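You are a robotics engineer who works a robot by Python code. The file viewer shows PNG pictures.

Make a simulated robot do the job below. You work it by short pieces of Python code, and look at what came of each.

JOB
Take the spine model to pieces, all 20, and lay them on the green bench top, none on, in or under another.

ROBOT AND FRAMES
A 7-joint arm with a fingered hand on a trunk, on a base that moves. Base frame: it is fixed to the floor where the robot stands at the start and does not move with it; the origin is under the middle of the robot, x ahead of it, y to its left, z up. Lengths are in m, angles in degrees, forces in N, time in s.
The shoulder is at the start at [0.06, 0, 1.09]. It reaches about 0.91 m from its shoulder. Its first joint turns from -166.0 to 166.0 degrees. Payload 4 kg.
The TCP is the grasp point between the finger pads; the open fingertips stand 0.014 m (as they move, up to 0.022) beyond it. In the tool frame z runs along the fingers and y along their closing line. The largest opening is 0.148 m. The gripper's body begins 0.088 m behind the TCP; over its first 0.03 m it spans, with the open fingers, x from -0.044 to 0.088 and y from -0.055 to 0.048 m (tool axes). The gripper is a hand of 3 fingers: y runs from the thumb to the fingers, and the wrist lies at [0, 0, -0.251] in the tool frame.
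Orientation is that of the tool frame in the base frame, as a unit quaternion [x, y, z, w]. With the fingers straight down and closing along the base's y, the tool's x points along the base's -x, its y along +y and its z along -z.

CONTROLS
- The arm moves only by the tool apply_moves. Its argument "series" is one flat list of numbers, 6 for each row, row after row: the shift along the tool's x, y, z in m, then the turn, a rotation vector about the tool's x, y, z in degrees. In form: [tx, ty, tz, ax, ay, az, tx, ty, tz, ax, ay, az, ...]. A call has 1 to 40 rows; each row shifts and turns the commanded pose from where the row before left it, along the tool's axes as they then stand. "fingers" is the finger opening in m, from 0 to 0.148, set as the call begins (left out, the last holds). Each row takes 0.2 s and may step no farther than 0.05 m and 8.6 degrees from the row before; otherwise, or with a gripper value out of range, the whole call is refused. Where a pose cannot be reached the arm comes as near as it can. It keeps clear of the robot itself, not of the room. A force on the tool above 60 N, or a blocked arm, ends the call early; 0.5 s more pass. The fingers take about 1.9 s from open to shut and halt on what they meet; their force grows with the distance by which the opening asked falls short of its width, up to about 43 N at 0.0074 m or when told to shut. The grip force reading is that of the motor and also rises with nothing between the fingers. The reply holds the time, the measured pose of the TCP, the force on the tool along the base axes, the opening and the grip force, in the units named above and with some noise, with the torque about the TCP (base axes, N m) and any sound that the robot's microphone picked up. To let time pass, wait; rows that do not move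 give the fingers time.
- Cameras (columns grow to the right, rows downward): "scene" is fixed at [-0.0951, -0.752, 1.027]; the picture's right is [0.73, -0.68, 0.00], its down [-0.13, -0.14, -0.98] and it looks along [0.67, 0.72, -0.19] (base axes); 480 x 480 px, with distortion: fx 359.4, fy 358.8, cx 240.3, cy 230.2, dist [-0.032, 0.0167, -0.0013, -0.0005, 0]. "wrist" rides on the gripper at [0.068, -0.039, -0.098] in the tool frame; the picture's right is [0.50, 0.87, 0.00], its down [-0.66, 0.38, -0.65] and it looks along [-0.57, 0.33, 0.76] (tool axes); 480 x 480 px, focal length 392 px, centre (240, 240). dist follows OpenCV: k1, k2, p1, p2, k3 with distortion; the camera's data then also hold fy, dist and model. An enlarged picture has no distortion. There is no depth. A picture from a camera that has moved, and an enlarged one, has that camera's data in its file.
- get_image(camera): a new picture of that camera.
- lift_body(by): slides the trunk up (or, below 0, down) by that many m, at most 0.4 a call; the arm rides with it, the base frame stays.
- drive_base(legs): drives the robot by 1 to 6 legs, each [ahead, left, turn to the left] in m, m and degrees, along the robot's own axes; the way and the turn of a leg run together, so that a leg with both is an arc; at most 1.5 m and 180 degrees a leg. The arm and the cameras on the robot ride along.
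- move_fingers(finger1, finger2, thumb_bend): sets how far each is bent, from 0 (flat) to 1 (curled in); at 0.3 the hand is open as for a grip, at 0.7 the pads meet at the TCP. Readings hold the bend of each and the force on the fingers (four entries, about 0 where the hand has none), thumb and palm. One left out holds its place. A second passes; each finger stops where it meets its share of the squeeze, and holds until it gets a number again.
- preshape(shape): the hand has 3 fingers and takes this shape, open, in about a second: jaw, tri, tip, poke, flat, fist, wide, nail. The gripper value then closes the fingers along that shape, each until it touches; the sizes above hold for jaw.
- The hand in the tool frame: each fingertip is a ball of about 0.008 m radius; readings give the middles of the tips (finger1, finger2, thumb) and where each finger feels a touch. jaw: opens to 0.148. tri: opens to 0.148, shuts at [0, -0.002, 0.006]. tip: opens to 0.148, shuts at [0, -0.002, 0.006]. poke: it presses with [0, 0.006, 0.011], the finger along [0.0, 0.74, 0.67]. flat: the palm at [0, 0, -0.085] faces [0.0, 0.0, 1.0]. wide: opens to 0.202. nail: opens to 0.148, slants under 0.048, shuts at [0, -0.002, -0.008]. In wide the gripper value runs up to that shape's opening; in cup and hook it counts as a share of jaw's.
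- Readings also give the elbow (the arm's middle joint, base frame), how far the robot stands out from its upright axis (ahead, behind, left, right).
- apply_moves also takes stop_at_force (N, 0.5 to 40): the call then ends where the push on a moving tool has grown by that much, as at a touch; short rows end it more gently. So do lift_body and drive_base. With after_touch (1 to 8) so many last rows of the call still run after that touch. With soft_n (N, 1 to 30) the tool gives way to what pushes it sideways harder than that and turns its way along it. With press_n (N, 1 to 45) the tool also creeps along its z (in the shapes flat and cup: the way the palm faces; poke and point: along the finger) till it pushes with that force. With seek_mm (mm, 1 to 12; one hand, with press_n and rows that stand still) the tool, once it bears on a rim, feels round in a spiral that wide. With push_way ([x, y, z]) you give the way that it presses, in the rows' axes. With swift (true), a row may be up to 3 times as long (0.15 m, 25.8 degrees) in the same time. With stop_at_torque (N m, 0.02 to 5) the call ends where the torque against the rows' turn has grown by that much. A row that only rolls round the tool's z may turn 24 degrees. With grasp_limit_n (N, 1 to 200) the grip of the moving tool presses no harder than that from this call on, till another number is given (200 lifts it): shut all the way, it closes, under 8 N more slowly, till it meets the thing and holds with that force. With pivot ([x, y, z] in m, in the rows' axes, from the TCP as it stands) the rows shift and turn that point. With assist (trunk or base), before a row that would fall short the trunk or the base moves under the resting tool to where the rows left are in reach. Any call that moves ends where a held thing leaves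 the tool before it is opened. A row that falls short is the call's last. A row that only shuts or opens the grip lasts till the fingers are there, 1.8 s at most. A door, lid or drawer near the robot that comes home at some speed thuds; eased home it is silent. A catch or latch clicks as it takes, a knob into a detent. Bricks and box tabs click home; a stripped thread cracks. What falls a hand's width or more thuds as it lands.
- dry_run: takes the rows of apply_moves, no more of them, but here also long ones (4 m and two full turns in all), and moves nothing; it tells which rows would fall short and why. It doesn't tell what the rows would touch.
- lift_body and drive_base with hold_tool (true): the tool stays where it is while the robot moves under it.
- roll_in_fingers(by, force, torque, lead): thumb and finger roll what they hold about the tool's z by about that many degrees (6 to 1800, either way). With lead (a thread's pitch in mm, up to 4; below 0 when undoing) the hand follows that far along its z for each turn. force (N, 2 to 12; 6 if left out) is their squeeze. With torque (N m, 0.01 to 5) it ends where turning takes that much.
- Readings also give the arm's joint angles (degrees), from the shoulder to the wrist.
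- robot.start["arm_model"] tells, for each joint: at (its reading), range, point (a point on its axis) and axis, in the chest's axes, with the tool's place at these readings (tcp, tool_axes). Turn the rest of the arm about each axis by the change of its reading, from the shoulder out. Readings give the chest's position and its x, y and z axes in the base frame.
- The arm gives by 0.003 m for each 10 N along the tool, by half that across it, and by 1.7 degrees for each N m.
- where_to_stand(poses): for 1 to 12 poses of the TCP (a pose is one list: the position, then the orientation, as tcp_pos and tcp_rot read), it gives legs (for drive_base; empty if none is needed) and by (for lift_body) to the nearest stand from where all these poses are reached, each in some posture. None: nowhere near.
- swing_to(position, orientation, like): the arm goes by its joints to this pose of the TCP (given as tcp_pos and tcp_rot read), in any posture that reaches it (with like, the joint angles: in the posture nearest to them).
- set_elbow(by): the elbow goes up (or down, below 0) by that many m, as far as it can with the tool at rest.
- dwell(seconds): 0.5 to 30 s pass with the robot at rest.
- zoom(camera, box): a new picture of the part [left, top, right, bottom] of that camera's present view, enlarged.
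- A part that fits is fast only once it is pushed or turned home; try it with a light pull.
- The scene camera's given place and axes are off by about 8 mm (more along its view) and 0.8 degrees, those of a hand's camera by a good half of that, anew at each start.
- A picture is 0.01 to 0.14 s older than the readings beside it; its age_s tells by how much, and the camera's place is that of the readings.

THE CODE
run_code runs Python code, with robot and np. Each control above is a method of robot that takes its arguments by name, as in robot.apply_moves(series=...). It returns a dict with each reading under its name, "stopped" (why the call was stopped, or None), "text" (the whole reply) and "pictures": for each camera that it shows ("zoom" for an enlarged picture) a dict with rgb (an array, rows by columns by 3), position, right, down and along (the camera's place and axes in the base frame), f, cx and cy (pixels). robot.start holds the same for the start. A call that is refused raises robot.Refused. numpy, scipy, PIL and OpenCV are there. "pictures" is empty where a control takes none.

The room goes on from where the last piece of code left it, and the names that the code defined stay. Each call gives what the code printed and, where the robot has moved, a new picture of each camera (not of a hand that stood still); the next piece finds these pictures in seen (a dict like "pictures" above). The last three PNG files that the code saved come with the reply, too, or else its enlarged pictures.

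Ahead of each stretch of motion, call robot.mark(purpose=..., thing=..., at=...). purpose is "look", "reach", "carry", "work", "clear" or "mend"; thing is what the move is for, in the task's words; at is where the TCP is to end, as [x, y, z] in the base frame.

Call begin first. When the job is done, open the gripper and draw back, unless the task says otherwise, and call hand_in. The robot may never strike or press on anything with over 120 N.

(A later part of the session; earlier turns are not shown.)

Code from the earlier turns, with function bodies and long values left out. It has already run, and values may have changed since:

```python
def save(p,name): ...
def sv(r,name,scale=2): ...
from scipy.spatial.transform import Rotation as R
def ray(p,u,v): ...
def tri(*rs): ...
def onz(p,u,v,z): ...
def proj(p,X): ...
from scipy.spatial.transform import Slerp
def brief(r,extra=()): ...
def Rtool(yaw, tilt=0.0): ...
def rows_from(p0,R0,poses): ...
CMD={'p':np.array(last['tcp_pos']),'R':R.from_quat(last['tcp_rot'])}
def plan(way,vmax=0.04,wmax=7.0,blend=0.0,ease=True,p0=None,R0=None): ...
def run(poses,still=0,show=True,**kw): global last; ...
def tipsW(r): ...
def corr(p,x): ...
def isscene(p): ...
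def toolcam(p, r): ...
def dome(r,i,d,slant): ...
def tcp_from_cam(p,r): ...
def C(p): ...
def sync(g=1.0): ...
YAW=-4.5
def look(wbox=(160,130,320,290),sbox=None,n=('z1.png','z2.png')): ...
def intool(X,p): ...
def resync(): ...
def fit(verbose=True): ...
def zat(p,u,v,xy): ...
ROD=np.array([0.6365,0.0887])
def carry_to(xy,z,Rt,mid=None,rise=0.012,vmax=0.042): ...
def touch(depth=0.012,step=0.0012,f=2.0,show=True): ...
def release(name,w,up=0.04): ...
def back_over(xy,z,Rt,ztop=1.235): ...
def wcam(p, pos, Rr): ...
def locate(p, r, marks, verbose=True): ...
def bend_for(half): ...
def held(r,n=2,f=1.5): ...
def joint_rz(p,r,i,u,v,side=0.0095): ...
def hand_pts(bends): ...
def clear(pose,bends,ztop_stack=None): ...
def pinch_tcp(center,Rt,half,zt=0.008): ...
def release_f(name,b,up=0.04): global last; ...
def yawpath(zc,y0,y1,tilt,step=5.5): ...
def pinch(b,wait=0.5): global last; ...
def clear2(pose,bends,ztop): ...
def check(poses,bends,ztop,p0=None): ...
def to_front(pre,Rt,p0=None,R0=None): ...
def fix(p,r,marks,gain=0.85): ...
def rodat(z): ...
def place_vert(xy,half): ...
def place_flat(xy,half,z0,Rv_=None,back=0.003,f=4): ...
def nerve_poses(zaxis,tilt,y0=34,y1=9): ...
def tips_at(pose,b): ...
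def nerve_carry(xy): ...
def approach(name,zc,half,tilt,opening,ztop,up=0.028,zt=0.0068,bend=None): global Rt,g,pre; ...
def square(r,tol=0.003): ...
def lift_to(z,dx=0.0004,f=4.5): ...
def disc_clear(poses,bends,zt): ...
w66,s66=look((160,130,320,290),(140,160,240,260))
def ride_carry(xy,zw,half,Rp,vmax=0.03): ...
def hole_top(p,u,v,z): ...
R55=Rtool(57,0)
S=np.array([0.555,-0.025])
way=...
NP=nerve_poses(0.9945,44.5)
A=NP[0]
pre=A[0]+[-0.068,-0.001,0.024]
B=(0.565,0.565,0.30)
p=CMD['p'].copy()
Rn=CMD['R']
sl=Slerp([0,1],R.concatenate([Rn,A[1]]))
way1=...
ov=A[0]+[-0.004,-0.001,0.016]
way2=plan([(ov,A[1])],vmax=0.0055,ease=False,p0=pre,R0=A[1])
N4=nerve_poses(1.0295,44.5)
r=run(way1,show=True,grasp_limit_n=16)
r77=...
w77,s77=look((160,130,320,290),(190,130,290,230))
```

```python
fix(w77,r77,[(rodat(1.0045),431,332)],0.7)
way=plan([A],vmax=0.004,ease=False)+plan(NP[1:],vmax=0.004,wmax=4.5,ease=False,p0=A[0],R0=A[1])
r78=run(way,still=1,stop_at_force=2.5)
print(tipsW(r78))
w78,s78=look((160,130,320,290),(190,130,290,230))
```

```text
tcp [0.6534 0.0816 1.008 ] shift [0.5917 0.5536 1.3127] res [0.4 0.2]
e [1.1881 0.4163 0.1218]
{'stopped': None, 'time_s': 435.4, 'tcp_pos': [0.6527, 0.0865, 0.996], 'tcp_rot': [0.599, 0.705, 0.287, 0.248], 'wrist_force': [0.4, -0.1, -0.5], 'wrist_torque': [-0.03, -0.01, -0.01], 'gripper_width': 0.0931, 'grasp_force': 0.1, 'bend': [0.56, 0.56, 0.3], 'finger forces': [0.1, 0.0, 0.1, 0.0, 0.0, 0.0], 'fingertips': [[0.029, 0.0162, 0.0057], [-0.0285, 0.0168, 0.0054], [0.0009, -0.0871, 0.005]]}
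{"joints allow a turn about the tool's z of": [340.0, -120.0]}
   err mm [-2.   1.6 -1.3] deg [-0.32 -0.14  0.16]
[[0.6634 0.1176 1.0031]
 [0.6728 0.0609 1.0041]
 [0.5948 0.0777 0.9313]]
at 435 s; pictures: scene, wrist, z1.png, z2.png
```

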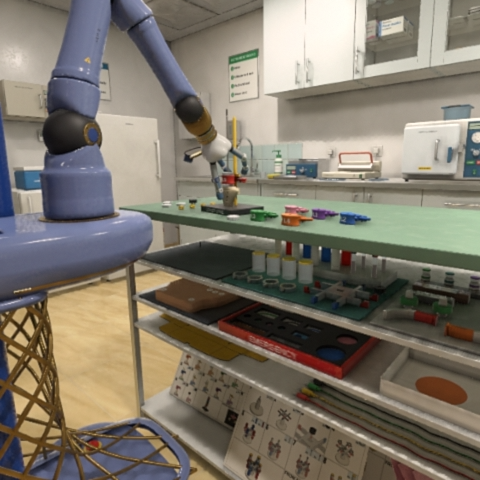

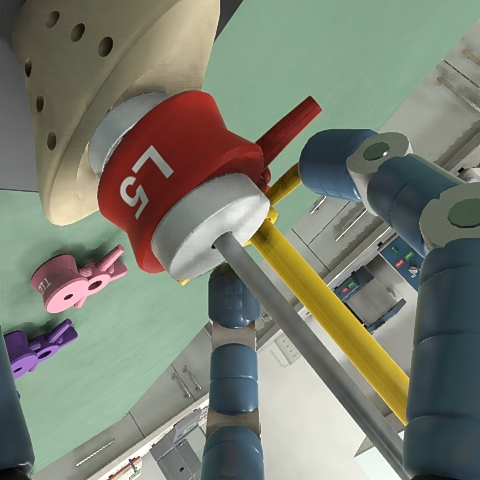

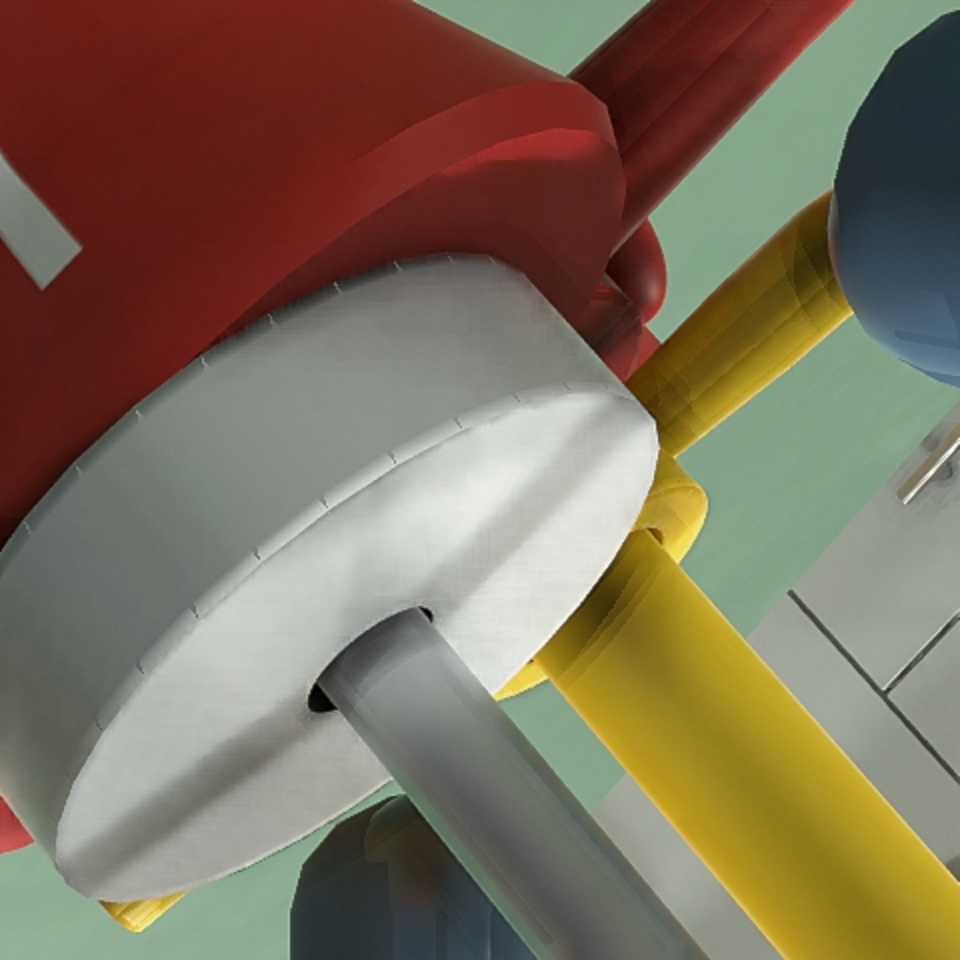

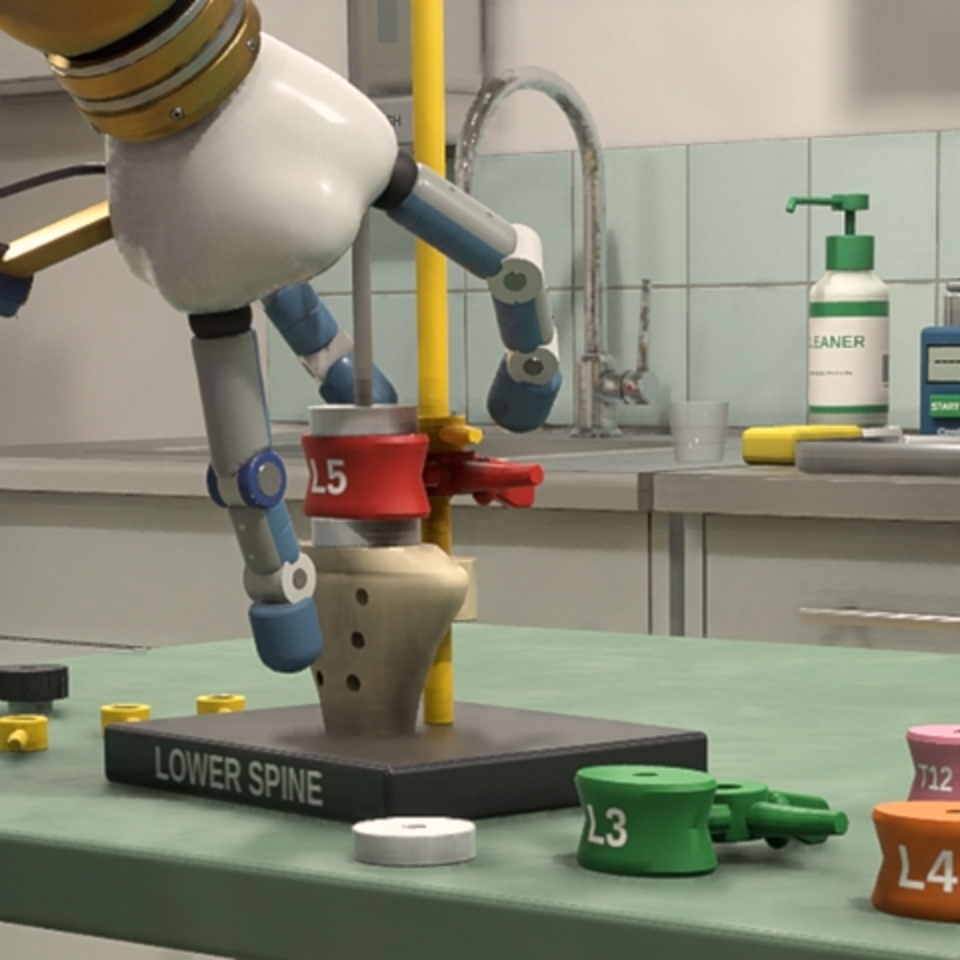

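```python
pos,Rr=locate(w78,r78,[(rodat(1.0045),372,643)])
ref=np.array([0.6546,0.0843,1.0336-0.035]);d=ref-pos;print(d*1000)
if np.abs(d).max()>0.0008:
    r=run([(CMD['p']+0.8*d,CMD['R'])],stop_at_force=2.5)
r79=pinch(0.67);print(square(r79));print(tipsW(r79))
w79,s79=look((160,130,320,290),(190,130,290,230))
```

```text
tcp [0.6538 0.086  0.9979] shift [0.9025 0.0643 2.1175] res [0.6 0.4]
[ 0.847  -1.7097  0.7409]
{'stopped': None, 'time_s': 435.9, 'tcp_pos': [0.6546, 0.0841, 0.997], 'tcp_rot': [0.599, 0.705, 0.287, 0.248], 'wrist_force': [-0.2, -0.6, -0.8], 'wrist_torque': [-0.01, 0.0, -0.03], 'gripper_width': 0.0931, 'grasp_force': 0.1, 'bend': [0.56, 0.56, 0.3], 'finger forces': [0.0, 0.0, 0.1, 0.0, 0.1, 0.0], 'fingertips': [[0.029, 0.0162, 0.0057], [-0.0285, 0.0168, 0.0054], [0.0009, -0.0871, 0.005]]}
{"joints allow a turn about the tool's z of": [340.0, -120.0]}
   err mm [-0.7  0.6 -0.9] deg [-0.32 -0.14  0.16]
{'stopped': None, 'time_s': 437.7, 'tcp_pos': [0.6547, 0.0844, 0.9975], 'tcp_rot': [0.599, 0.705, 0.287, 0.248], 'wrist_force': [0.4, 0.1, 2.1], 'wrist_torque': [-0.01, 0.01, 0.0], 'gripper_width': 0.0809, 'grasp_force': 7.3, 'bend': [0.65, 0.65, 0.3], 'finger forces': [7.3, 6.9, 0.1, 0.0, 0.0, 0.0], 'fingertips': [[0.0138, 0.0073, 0.0072], [-0.0138, 0.007, 0.0073], [0.0009, -0.0871, 0.005]]}
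{'mean force': [0.97, 0.61, 1.69], 'touch': [[0.0101, 0.0074, 0.0086], [-0.0091, 0.0073, 0.0067], None]}
touch offsets [[0.1, 1.4], [0.3, -0.6]]
True
[[0.6626 0.0997 0.9974]
 [0.6669 0.0724 0.9973]
 [0.5968 0.0756 0.9328]]
at 438 s; pictures: scene, wrist, z1.png, z2.png
```

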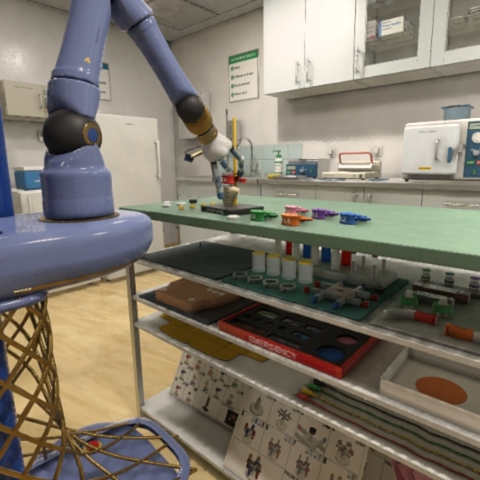

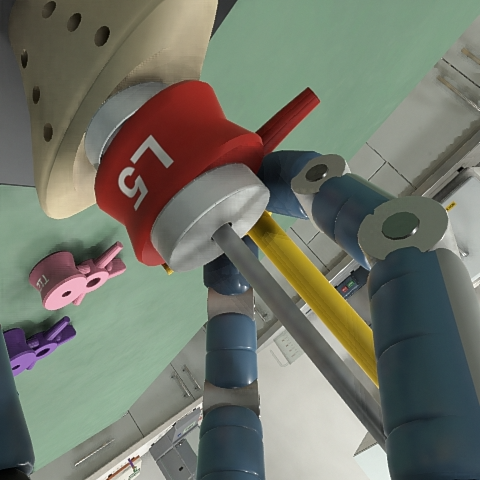

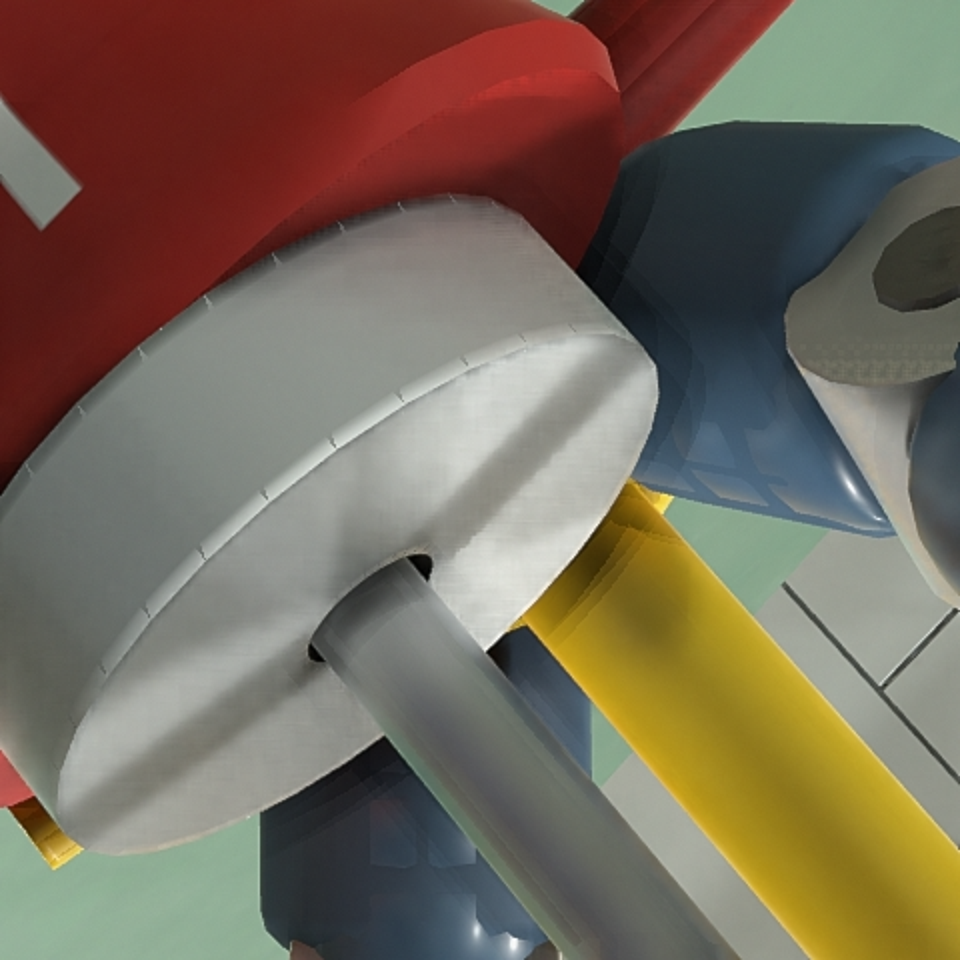

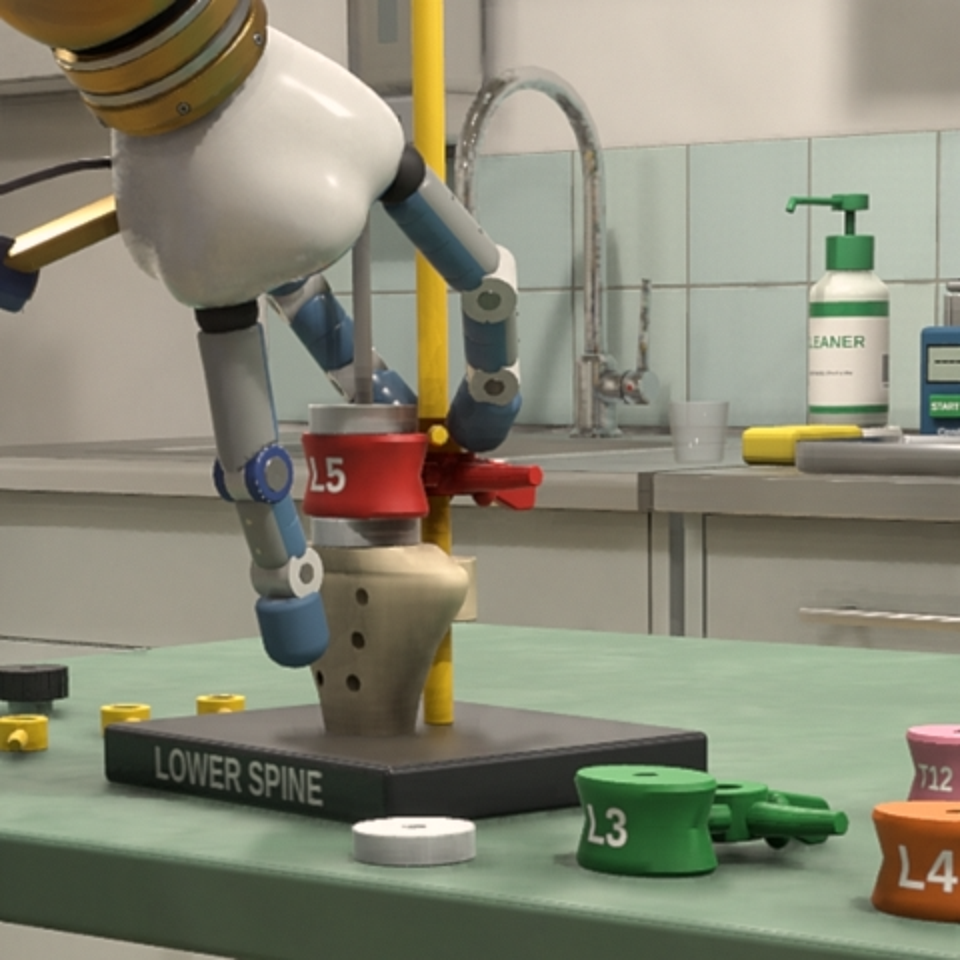

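```python
robot.mark(purpose='carry',thing='fifth nerve',at=[0.533,0.269,0.895])
r=lift_to(1.19,dx=0.0006,f=3.5)
w80,s80=look((160,130,320,290),(190,70,290,170))
```

```text
{'stopped': None, 'time_s': 445.9, 'tcp_pos': [0.6547, 0.0846, 1.1899], 'tcp_rot': [0.599, 0.705, 0.287, 0.248], 'wrist_force': [-0.4, -0.5, 0.2], 'wrist_torque': [0.01, 0.03, -0.02], 'gripper_width': 0.0813, 'grasp_force': 7.3, 'bend': [0.64, 0.65, 0.3], 'finger forces': [7.5, 7.3, 0.0, 0.1, 0.0, 0.0], 'fingertips': [[0.0149, 0.0081, 0.0076], [-0.0138, 0.007, 0.0073], [0.0009, -0.0871, 0.005]]}
{'touch': [[0.0099, 0.0073, 0.008], [-0.0077, 0.0069, 0.0072], None], "joints allow a turn about the tool's z of": [230.0, -220.0]}
   err mm [-1.2  1.1 -0.1] deg [-0.32 -0.14  0.16]
at 446 s; pictures: scene, wrist, z1.png, z2.png
```

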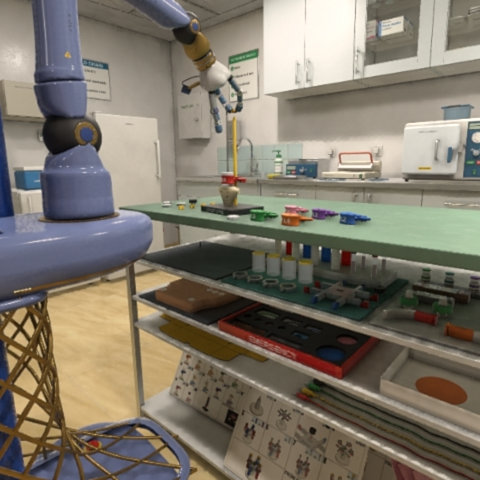

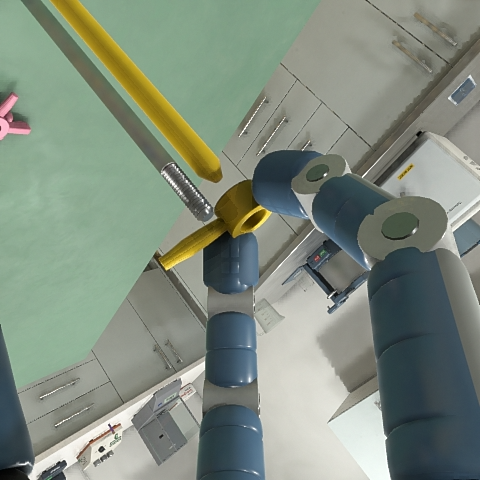

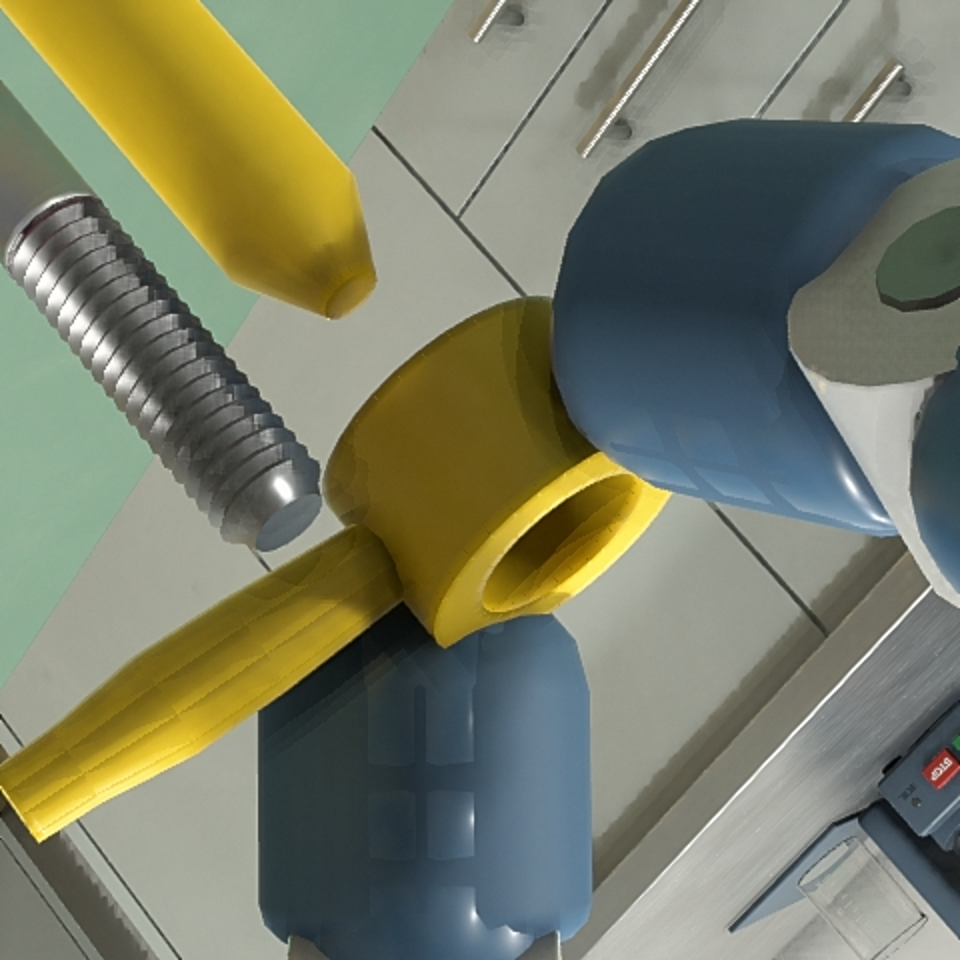

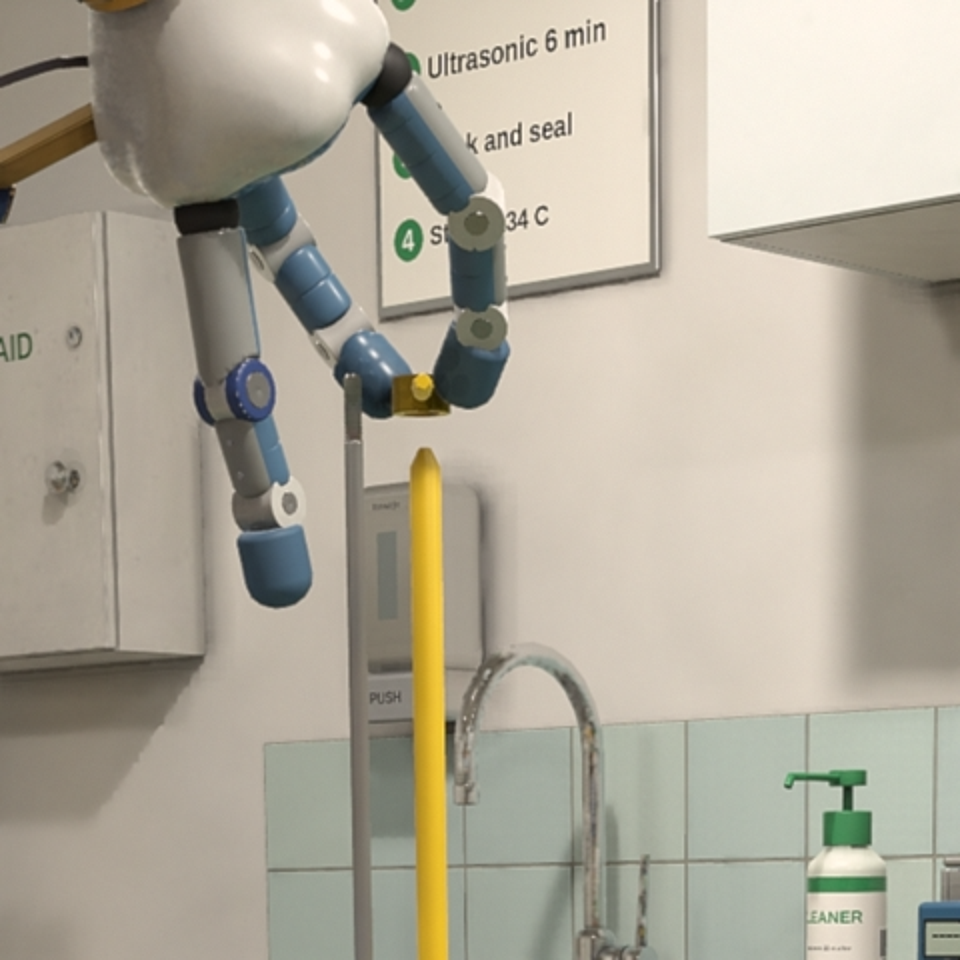

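```python
f=lambda u,v,z:onz(C(w66),(u-160)*3,(v-130)*3,z)
c4=f(254,224,0.896);t4=f(159,236,0.8925);c3=f(343,275,0.896)
print(c4,t4,c3,np.degrees(np.arctan2(*(t4-c4)[1::-1])),np.linalg.norm((t4-c4)[:2]))
for xy in ([0.54,0.27],[0.537,0.272],[0.535,0.275]):
    R9=Rtool(9);t1=pinch_tcp([*xy,0.889],R9,0.0135,0.007)
    for b in (0.65,0.57,0.49):
        P,N=hand_pts((b,b,0.3));X=t1+R9.apply(P[:,:3]);seg=np.array([t4+(2*c4-2*t4)*s for s in np.linspace(0,1,40)]);seg[:,2]=0.890
        d=np.linalg.norm(X[:,None]-seg[None],axis=2).min(1)-P[:,3]-0.003
        print(xy,b,round(d.min()*1000,1),N[d.argmin()])
```

```text
[0.583  0.2683 0.896 ] [0.5615 0.2401 0.8925] [0.6266 0.2705 0.896 ] -127.30999755822181 0.03549634494574174
[0.54, 0.27] 0.65 4.8 f2_1
[0.54, 0.27] 0.57 -3.6 f2_2tip
[0.54, 0.27] 0.49 -3.2 f2_2tip
[0.537, 0.272] 0.65 6.9 f2_1
[0.537, 0.272] 0.57 -1.0 f2_2
[0.537, 0.272] 0.49 -4.6 f2_2tip
[0.535, 0.275] 0.65 9.1 f2_1
[0.535, 0.275] 0.57 1.3 f2_2
[0.535, 0.275] 0.49 -5.7 f2_2tip
at 446 s; pictures: none, as the robot has not moved
```

```python
xy=[0.538,0.251]
t1=pinch_tcp([*xy,0.889],R9,0.0135,0.007)
for b in (0.65,0.57,0.52,0.485):
    P,N=hand_pts((b,b,0.3));X=t1+R9.apply(P[:,:3])
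    d=np.linalg.norm(X[:,None]-seg[None],axis=2).min(1)-P[:,3]-0.003
    print(b,round(d.min()*1000,1),N[d.argmin()])
def nerve_carry(xy):
    R9=Rtool(9);p=CMD['p'].copy();Rn=CMD['R']
    t0=pinch_tcp([xy[0]+0.014,xy[1]+0.002,0.909],R9,0.0135,0.007);t1=pinch_tcp([*xy,0.8925],R9,0.0135,0.007)
    sl=Slerp([0,1],R.concatenate([Rn,R9]))
    way=plan([(p+[0,0,0.036],Rn),([p[0]-0.02,0.17,p[2]+0.036],sl(0.15)),([t0[0]+0.01,t0[1]-0.004,1.11],sl(0.6)),(t0+[0,0,0.07],R9),(t0,R9)],blend=0.012,vmax=0.038)
    way2=plan([(t1,R9)],vmax=0.0035,ease=False,p0=t0,R0=R9)+[(t1-[0,0,d],R9) for d in np.arange(1,8)*0.0011]
    return way,way2
way,way2=nerve_carry(xy)
b=check(way,(0.65,0.65,0.3),1.005);assert min(v[0] for v in b.values())>12
robot.mark(purpose='carry',thing='fifth nerve',at=[0.53,0.25,0.896])
r=run(way)
if held(r):
    r81=run(way2,stop_at_force=5)
w81,s81=look((120,130,360,370),(140,160,240,260))
```

```text
0.65 7.5 f2_2
0.57 7.8 f2_2tip
0.52 12.0 f2_2tip
0.485 16.5 f2_2tip
clear mm {'rod': (19.7, 'f1_2tip', 0), 'cord': (19.4, 'f1_2tip', 0), 'body': (112.3, 'palm', 13), 'proc': (184.1, 'f1_2tip', 0), 'sacrum': (107.6, 'palm', 13), 'plate': (56.0, 'f2_1', 13), 'table': (20.0, '', 13)}
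{'stopped': None, 'time_s': 449.2, 'tcp_pos': [0.5422, 0.2519, 0.9154], 'tcp_rot': [0.649, 0.761, -0.001, 0.002], 'wrist_force': [-0.3, 0.2, 0.0], 'wrist_torque': [-0.02, -0.01, 0.01], 'gripper_width': 0.0813, 'grasp_force': 7.8, 'bend': [0.64, 0.65, 0.3], 'finger forces': [7.2, 7.2, 0.0, 0.0, 0.0, 0.1], 'fingertips': [[0.0149, 0.0081, 0.0076], [-0.0138, 0.007, 0.0073], [0.0009, -0.0871, 0.005]]}
{'touch': [[0.01, 0.0082, 0.0081], [-0.0081, 0.0069, 0.007], None], "joints allow a turn about the tool's z of": [200.0, -240.0]}
   err mm [-2.1  0.1 -0.6] deg [-0.24 -0.1   0.08]
{'stopped': "stopped in row 12: the force on the tool changed by as much as was asked; the commanded pose now lies on the row's line, as far along as the tool got", 'time_s': 452.0, 'tcp_pos': [0.528, 0.2497, 0.8959], 'tcp_rot': [0.649, 0.761, 0.0, 0.003], 'wrist_force': [0.6, -0.7, 2.2], 'wrist_torque': [-0.03, -0.01, 0.01], 'gripper_width': 0.0807, 'grasp_force': 6.5, 'bend': [0.65, 0.66, 0.3], 'finger forces': [6.7, 7.4, 0.0, 0.0, 0.1, 0.0], 'fingertips': [[0.0149, 0.0076, 0.0075], [-0.0139, 0.0061, 0.007], [0.0009, -0.0871, 0.005]]}
{'touch': [[0.01, 0.0056, 0.0073], [-0.0081, 0.006, 0.0061], None], "joints allow a turn about the tool's z of": [200.0, -250.0], 'stopped in row 12': "the force on the tool changed by as much as was asked; the commanded pose now lies on the row's line, as far along as the tool got"}
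   err mm [-2.3 -0.1  4.1] deg [-0.22 -0.26  0.08]
at 452 s; pictures: scene, wrist, z1.png, z2.png
```

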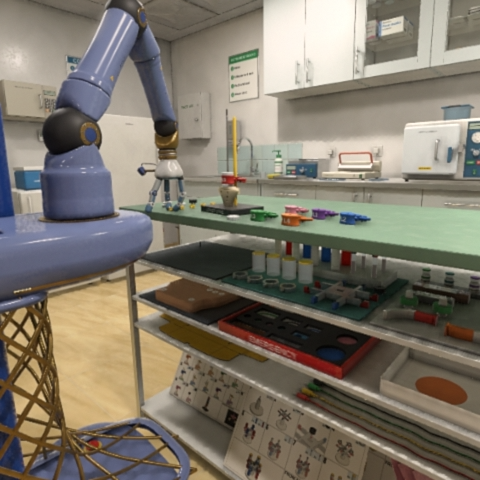

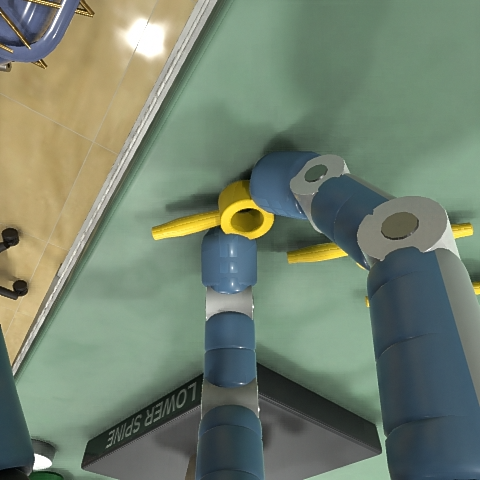

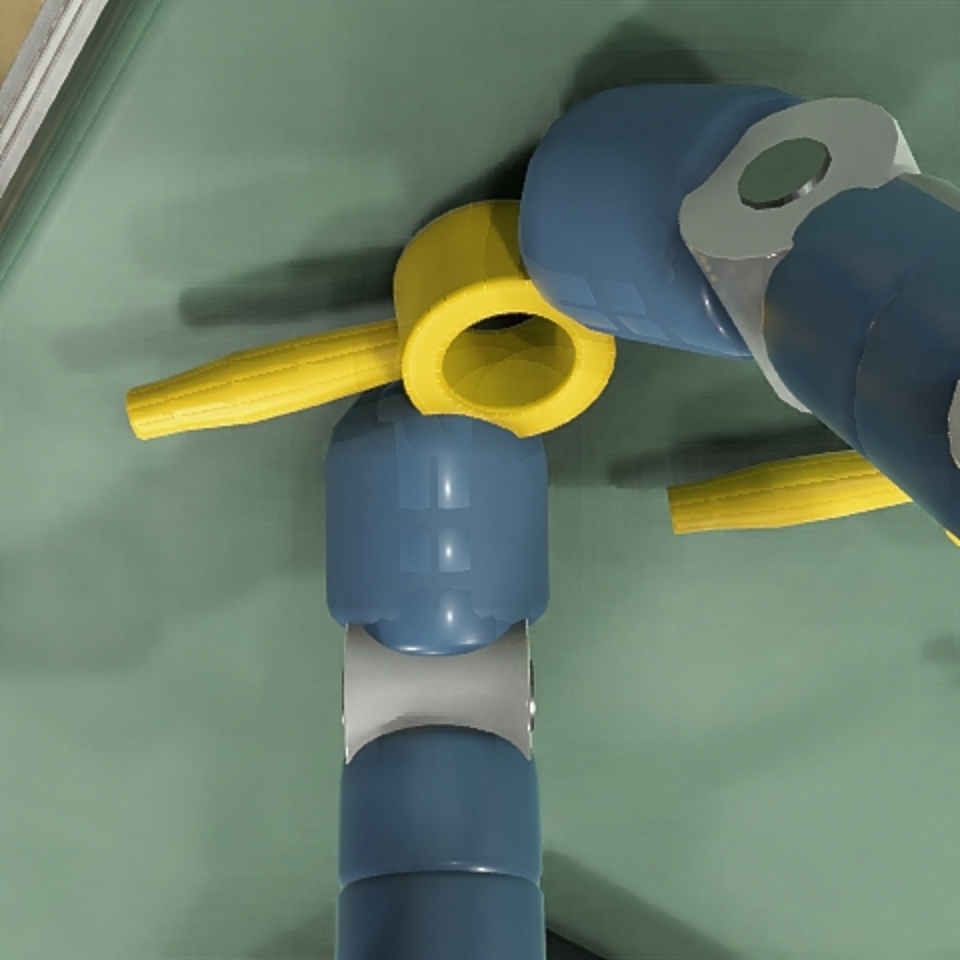

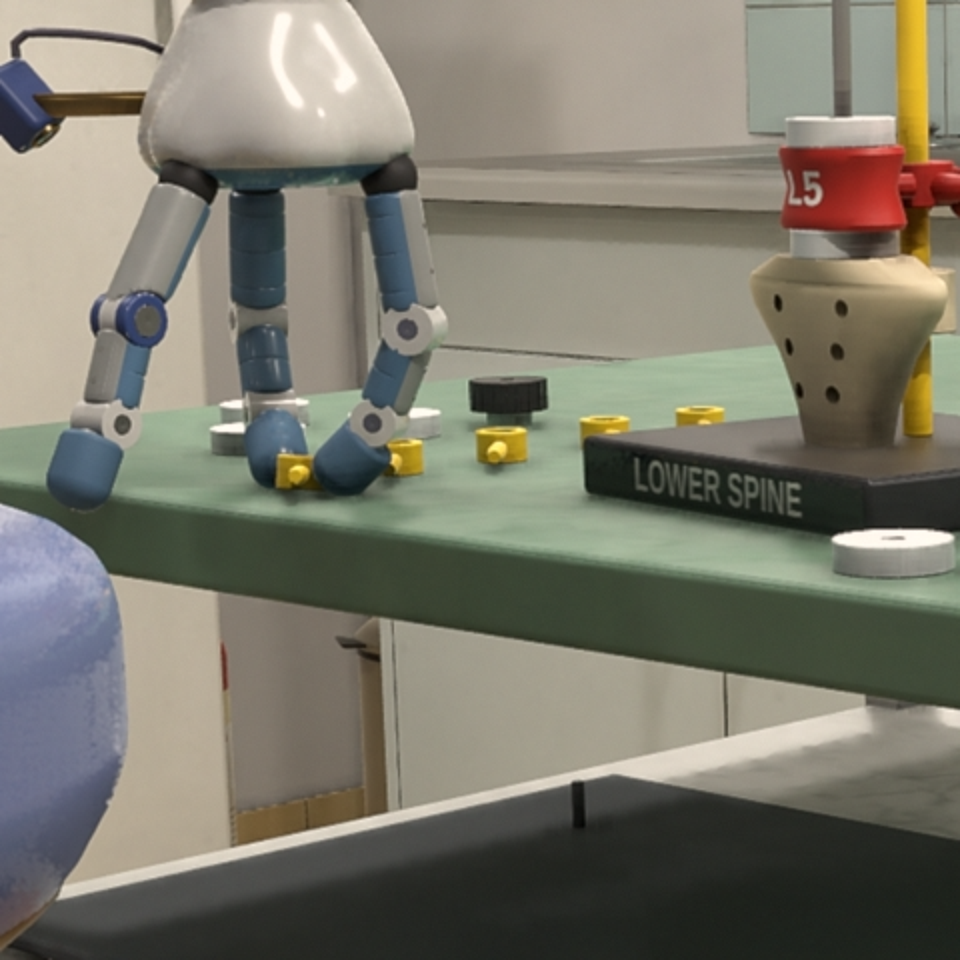

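```python
B=(0.487,0.487,0.30)
Rt=Rtool(YAW,25);g=pinch_tcp([ROD[0]+0.0008,ROD[1],0.984],Rt,0.0318,0.0072);pre=g+[-0.028,0.002,0.028]
p=CMD['p'].copy();Rn=CMD['R'];sl=Slerp([0,1],R.concatenate([Rn,Rt]))
way=plan([(p+[0,0,0.008],Rn),(p+[0,-0.003,0.045],sl(0.05)),([0.54,0.18,0.99],sl(0.5)),(pre+[-0.026,0.022,0.008],sl(0.95)),(pre+[-0.012,0,0.005],Rt),(pre,Rt)],blend=0.012,vmax=0.03,wmax=6)
b=check(way[1:],B,1.005,way[0]);print(clear2((g,Rt),(0.55,0.55,0.3),1.005))
robot.mark(purpose='clear',thing='fifth nerve',at=[float(v) for v in p+[0,0,0.04]])
last=robot.move_fingers(finger1=B[0],finger2=B[1])
robot.mark(purpose='reach',thing='vertebra L5',at=[float(v) for v in g])
r=run(way,show=False)
r82=run(plan([(g+(pre-g)*0.45,Rt)],vmax=0.005,ease=False),still=1,stop_at_force=2.5)
w82,s82=look((200,150,360,310),(140,130,290,280))
```

```text
clear mm {'rod': (35.7, 'f1_2tip', 7), 'cord': (52.4, 'f1_2tip', 7), 'body': (19.1, 'f1_2tip', 7), 'proc': (118.2, 'f1_2tip', 7), 'sacrum': (47.5, 'f1_2tip', 7), 'plate': (42.6, 'f2_1', 0), 'table': (23.2, '', 0)}
{'rod': (8.3, 'palm'), 'cord': (28.9, 'f2_2tip'), 'body': (-1.0, 'f2_2tip'), 'proc': (51.5, 'f1_2tip'), 'sacrum': (16.0, 'f1_2tip'), 'plate': (33.8, 'th_2tip'), 'table': (52.8, '')}
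{'stopped': None, 'time_s': 456.9, 'tcp_pos': [0.6068, 0.0891, 0.9949], 'tcp_rot': [0.717, 0.664, 0.145, 0.156], 'wrist_force': [0.3, 0.8, 0.1], 'wrist_torque': [-0.02, -0.03, 0.02], 'gripper_width': 0.1033, 'grasp_force': 0.0, 'bend': [0.48, 0.48, 0.31], 'finger forces': [0.1, 0.0, 0.0, 0.0, 0.0, 0.0], 'fingertips': [[0.0423, 0.024, 0.0057], [-0.0424, 0.023, 0.0058], [0.0007, -0.0855, 0.0047]]}
{"joints allow a turn about the tool's z of": [150.0, -210.0]}
   err mm [ 1.7 -2.  -0.5] deg [0.08 0.41 0.11]
at 457 s; pictures: scene, wrist, z1.png, z2.png
```

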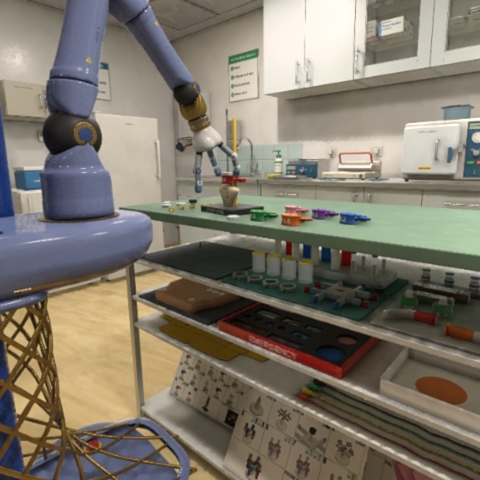

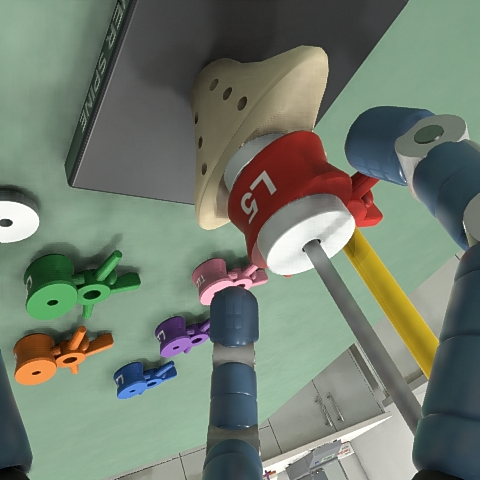

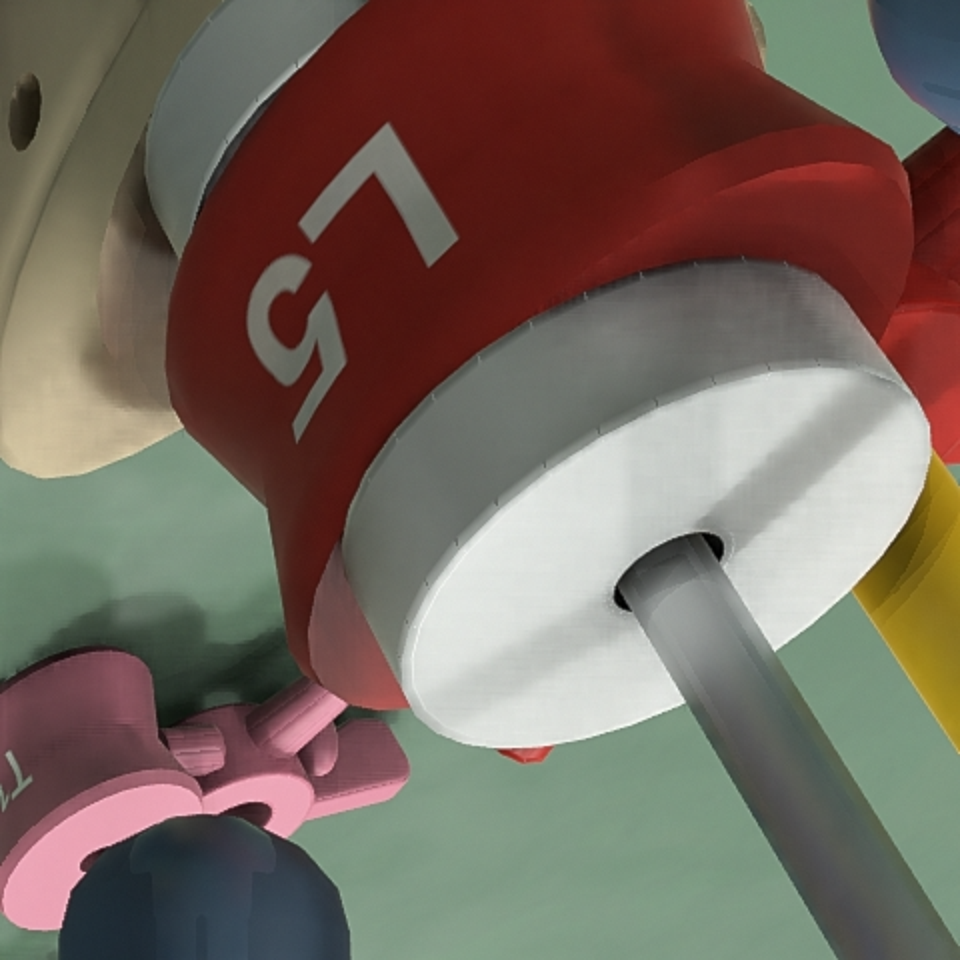

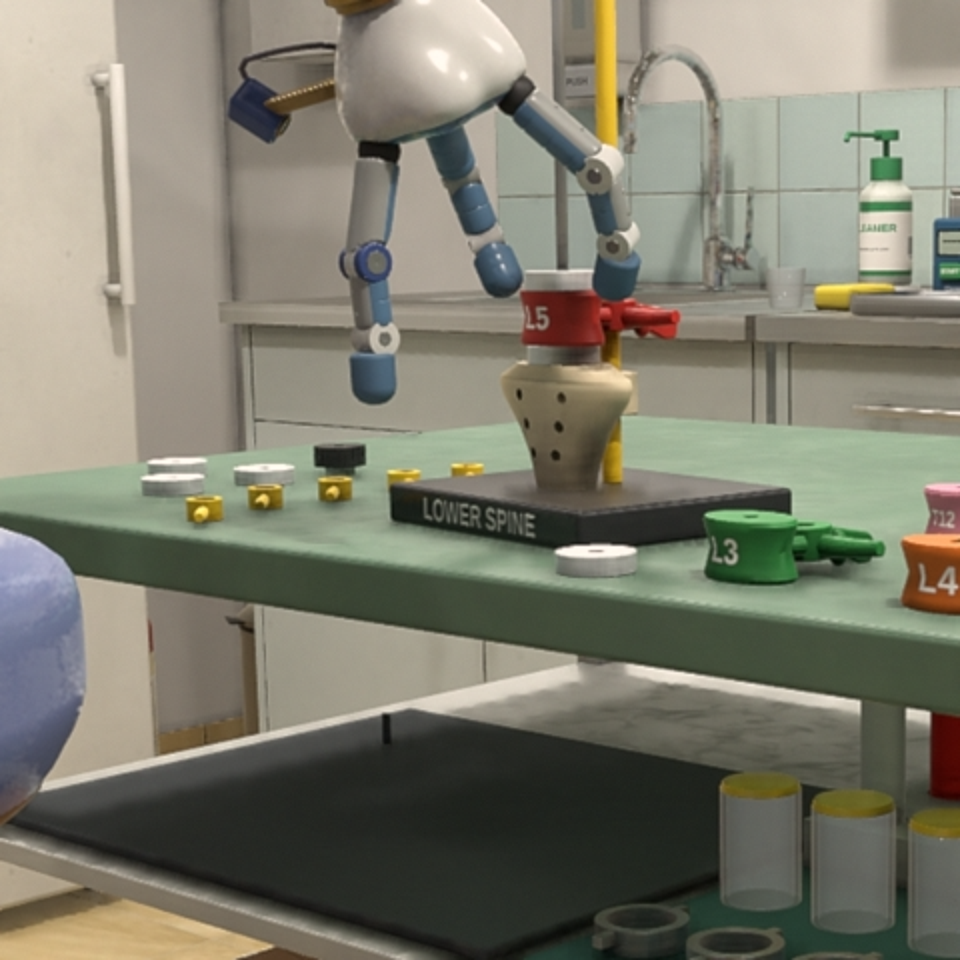

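```python
fix(w82,r82,[(rodat(1.0045),668,567)],0.7)
r83=run(plan([(g,Rt)],vmax=0.005,ease=False),still=1,stop_at_force=2.5)
print(tipsW(r83))
w83,s83=look((200,170,360,330),(100,170,190,260))
```

```text
tcp [0.6067 0.0884 0.9953] shift [ 0.3588 -0.0017  0.5462] res [0.2 0.1]
e [ 2.057  -2.4142 -0.252 ]
{'stopped': None, 'time_s': 458.1, 'tcp_pos': [0.6175, 0.0901, 0.9812], 'tcp_rot': [0.716, 0.664, 0.145, 0.157], 'wrist_force': [-0.2, 0.0, -0.6], 'wrist_torque': [-0.01, -0.01, -0.01], 'gripper_width': 0.1033, 'grasp_force': 0.1, 'bend': [0.48, 0.48, 0.31], 'finger forces': [0.0, 0.0, 0.0, 0.0, 0.1, 0.0], 'fingertips': [[0.0423, 0.024, 0.0057], [-0.0424, 0.023, 0.0058], [0.0007, -0.0855, 0.0047]]}
{"joints allow a turn about the tool's z of": [220.0, -240.0]}
   err mm [-0.2 -0.1 -1.6] deg [-0.03  0.31  0.17]
[[0.6448 0.1305 0.986 ]
 [0.6376 0.0461 0.9856]
 [0.542  0.0965 0.9412]]
at 458 s; pictures: scene, wrist, z1.png, z2.png
```

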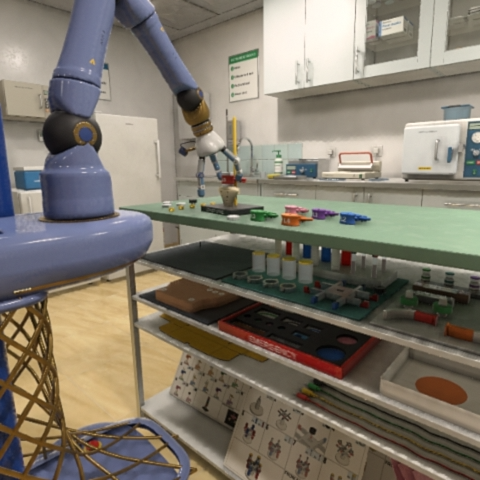

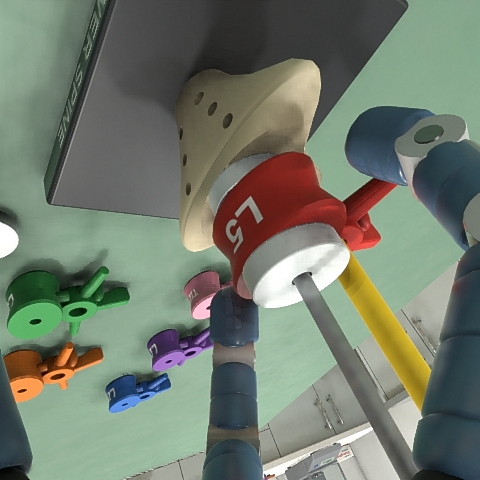

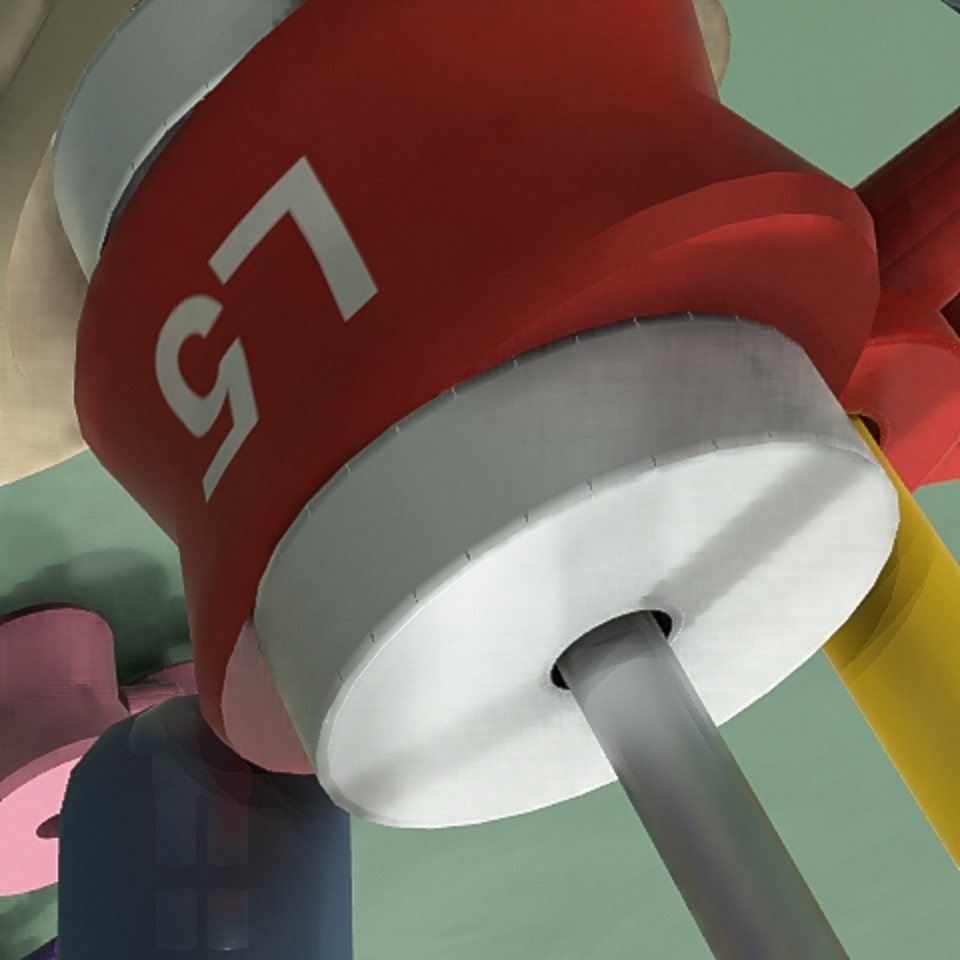

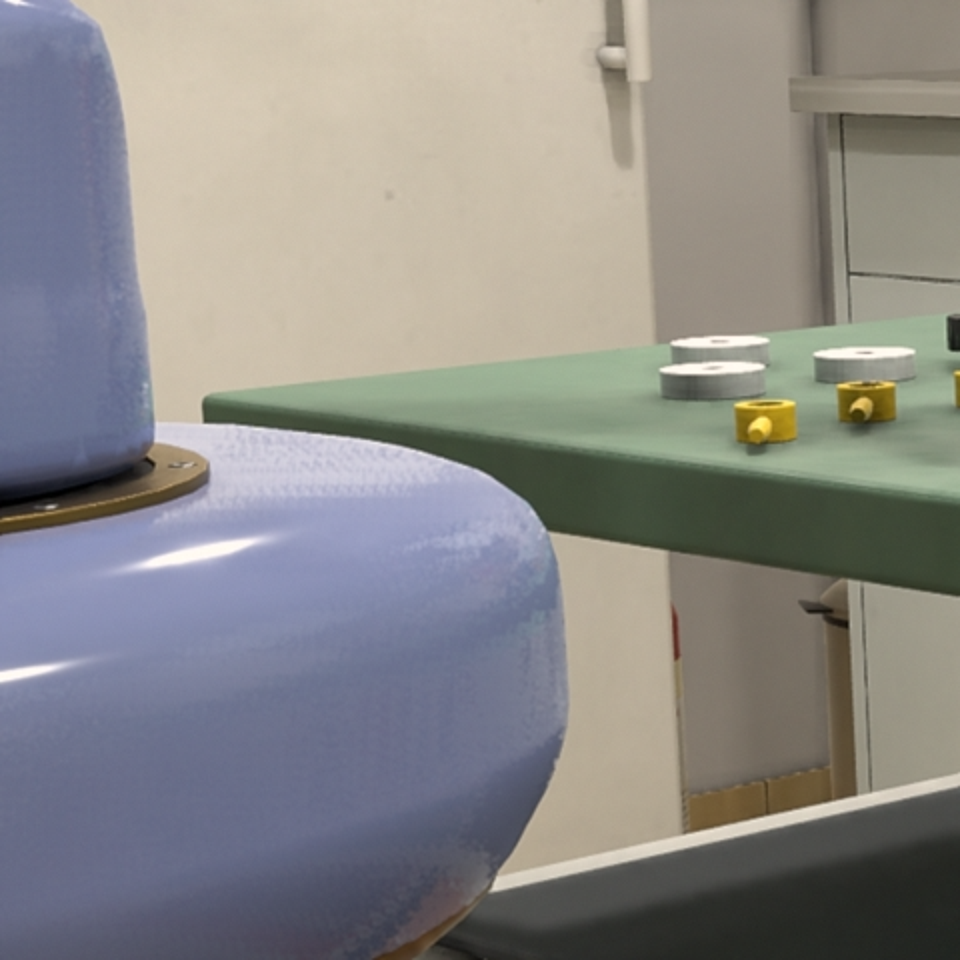

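```python
pos,Rr=locate(w83,r83,[(rodat(1.0045),611,643)]);print(g)
o,d=ray(C(s83),204/2,398/2)
t=(0.5334-0.0875*(o[1]+0.197)-o[0])/(d[0]+0.0875*d[1]);print('corner',o+t*d)
for n,u,v,z in [('disc a',712,367,0.892),('disc b',720,342,0.892),('disc c',864,353,0.892),('n5',765,404,0.895),('corner',204,398,0.883),('left edge',660,347,0.883)]:print(n,onz(C(s83),u/2,v/2,z))
print(r83['stands out'])
r84=pinch(0.585);print(square(r84));print(tipsW(r84))
```

```text
tcp [0.6181 0.0898 0.9824] shift [0.765  0.2547 0.9092] res [0.3 0.2]
[0.6177 0.0902 0.9828]
corner [0.4721 0.5035 0.8817]
disc a [0.5915 0.372  0.892 ]
disc b [0.6369 0.4397 0.892 ]
disc c [0.6509 0.3693 0.892 ]
n5 [0.5334 0.2483 0.895 ]
corner [0.4671 0.4926 0.883 ]
left edge [0.658  0.5162 0.883 ]
[0.546, 0.331, 0.334, 0.305]
{'stopped': None, 'time_s': 459.1, 'tcp_pos': [0.617, 0.0912, 0.9821], 'tcp_rot': [0.716, 0.664, 0.146, 0.158], 'wrist_force': [1.5, -1.3, 1.5], 'wrist_torque': [-0.03, -0.04, -0.01], 'gripper_width': 0.0947, 'grasp_force': 3.7, 'bend': [0.54, 0.55, 0.3], 'finger forces': [4.0, 4.2, 0.1, 0.0, 0.0, 0.1], 'fingertips': [[0.0313, 0.0176, 0.0065], [-0.0317, 0.0169, 0.0071], [0.0, -0.0873, 0.0046]]}
{'mean force': [0.8, -0.31, 0.86], 'touch': [[0.0258, 0.0175, 0.0067], [-0.0259, 0.0161, 0.0064], None]}
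touch offsets [[-0.1, 0.2], [-0.8, -0.7]]
True
[[0.638  0.121  0.9836]
 [0.6329 0.0582 0.9828]
 [0.5399 0.097  0.9412]]
at 459 s; pictures: scene, wrist
```

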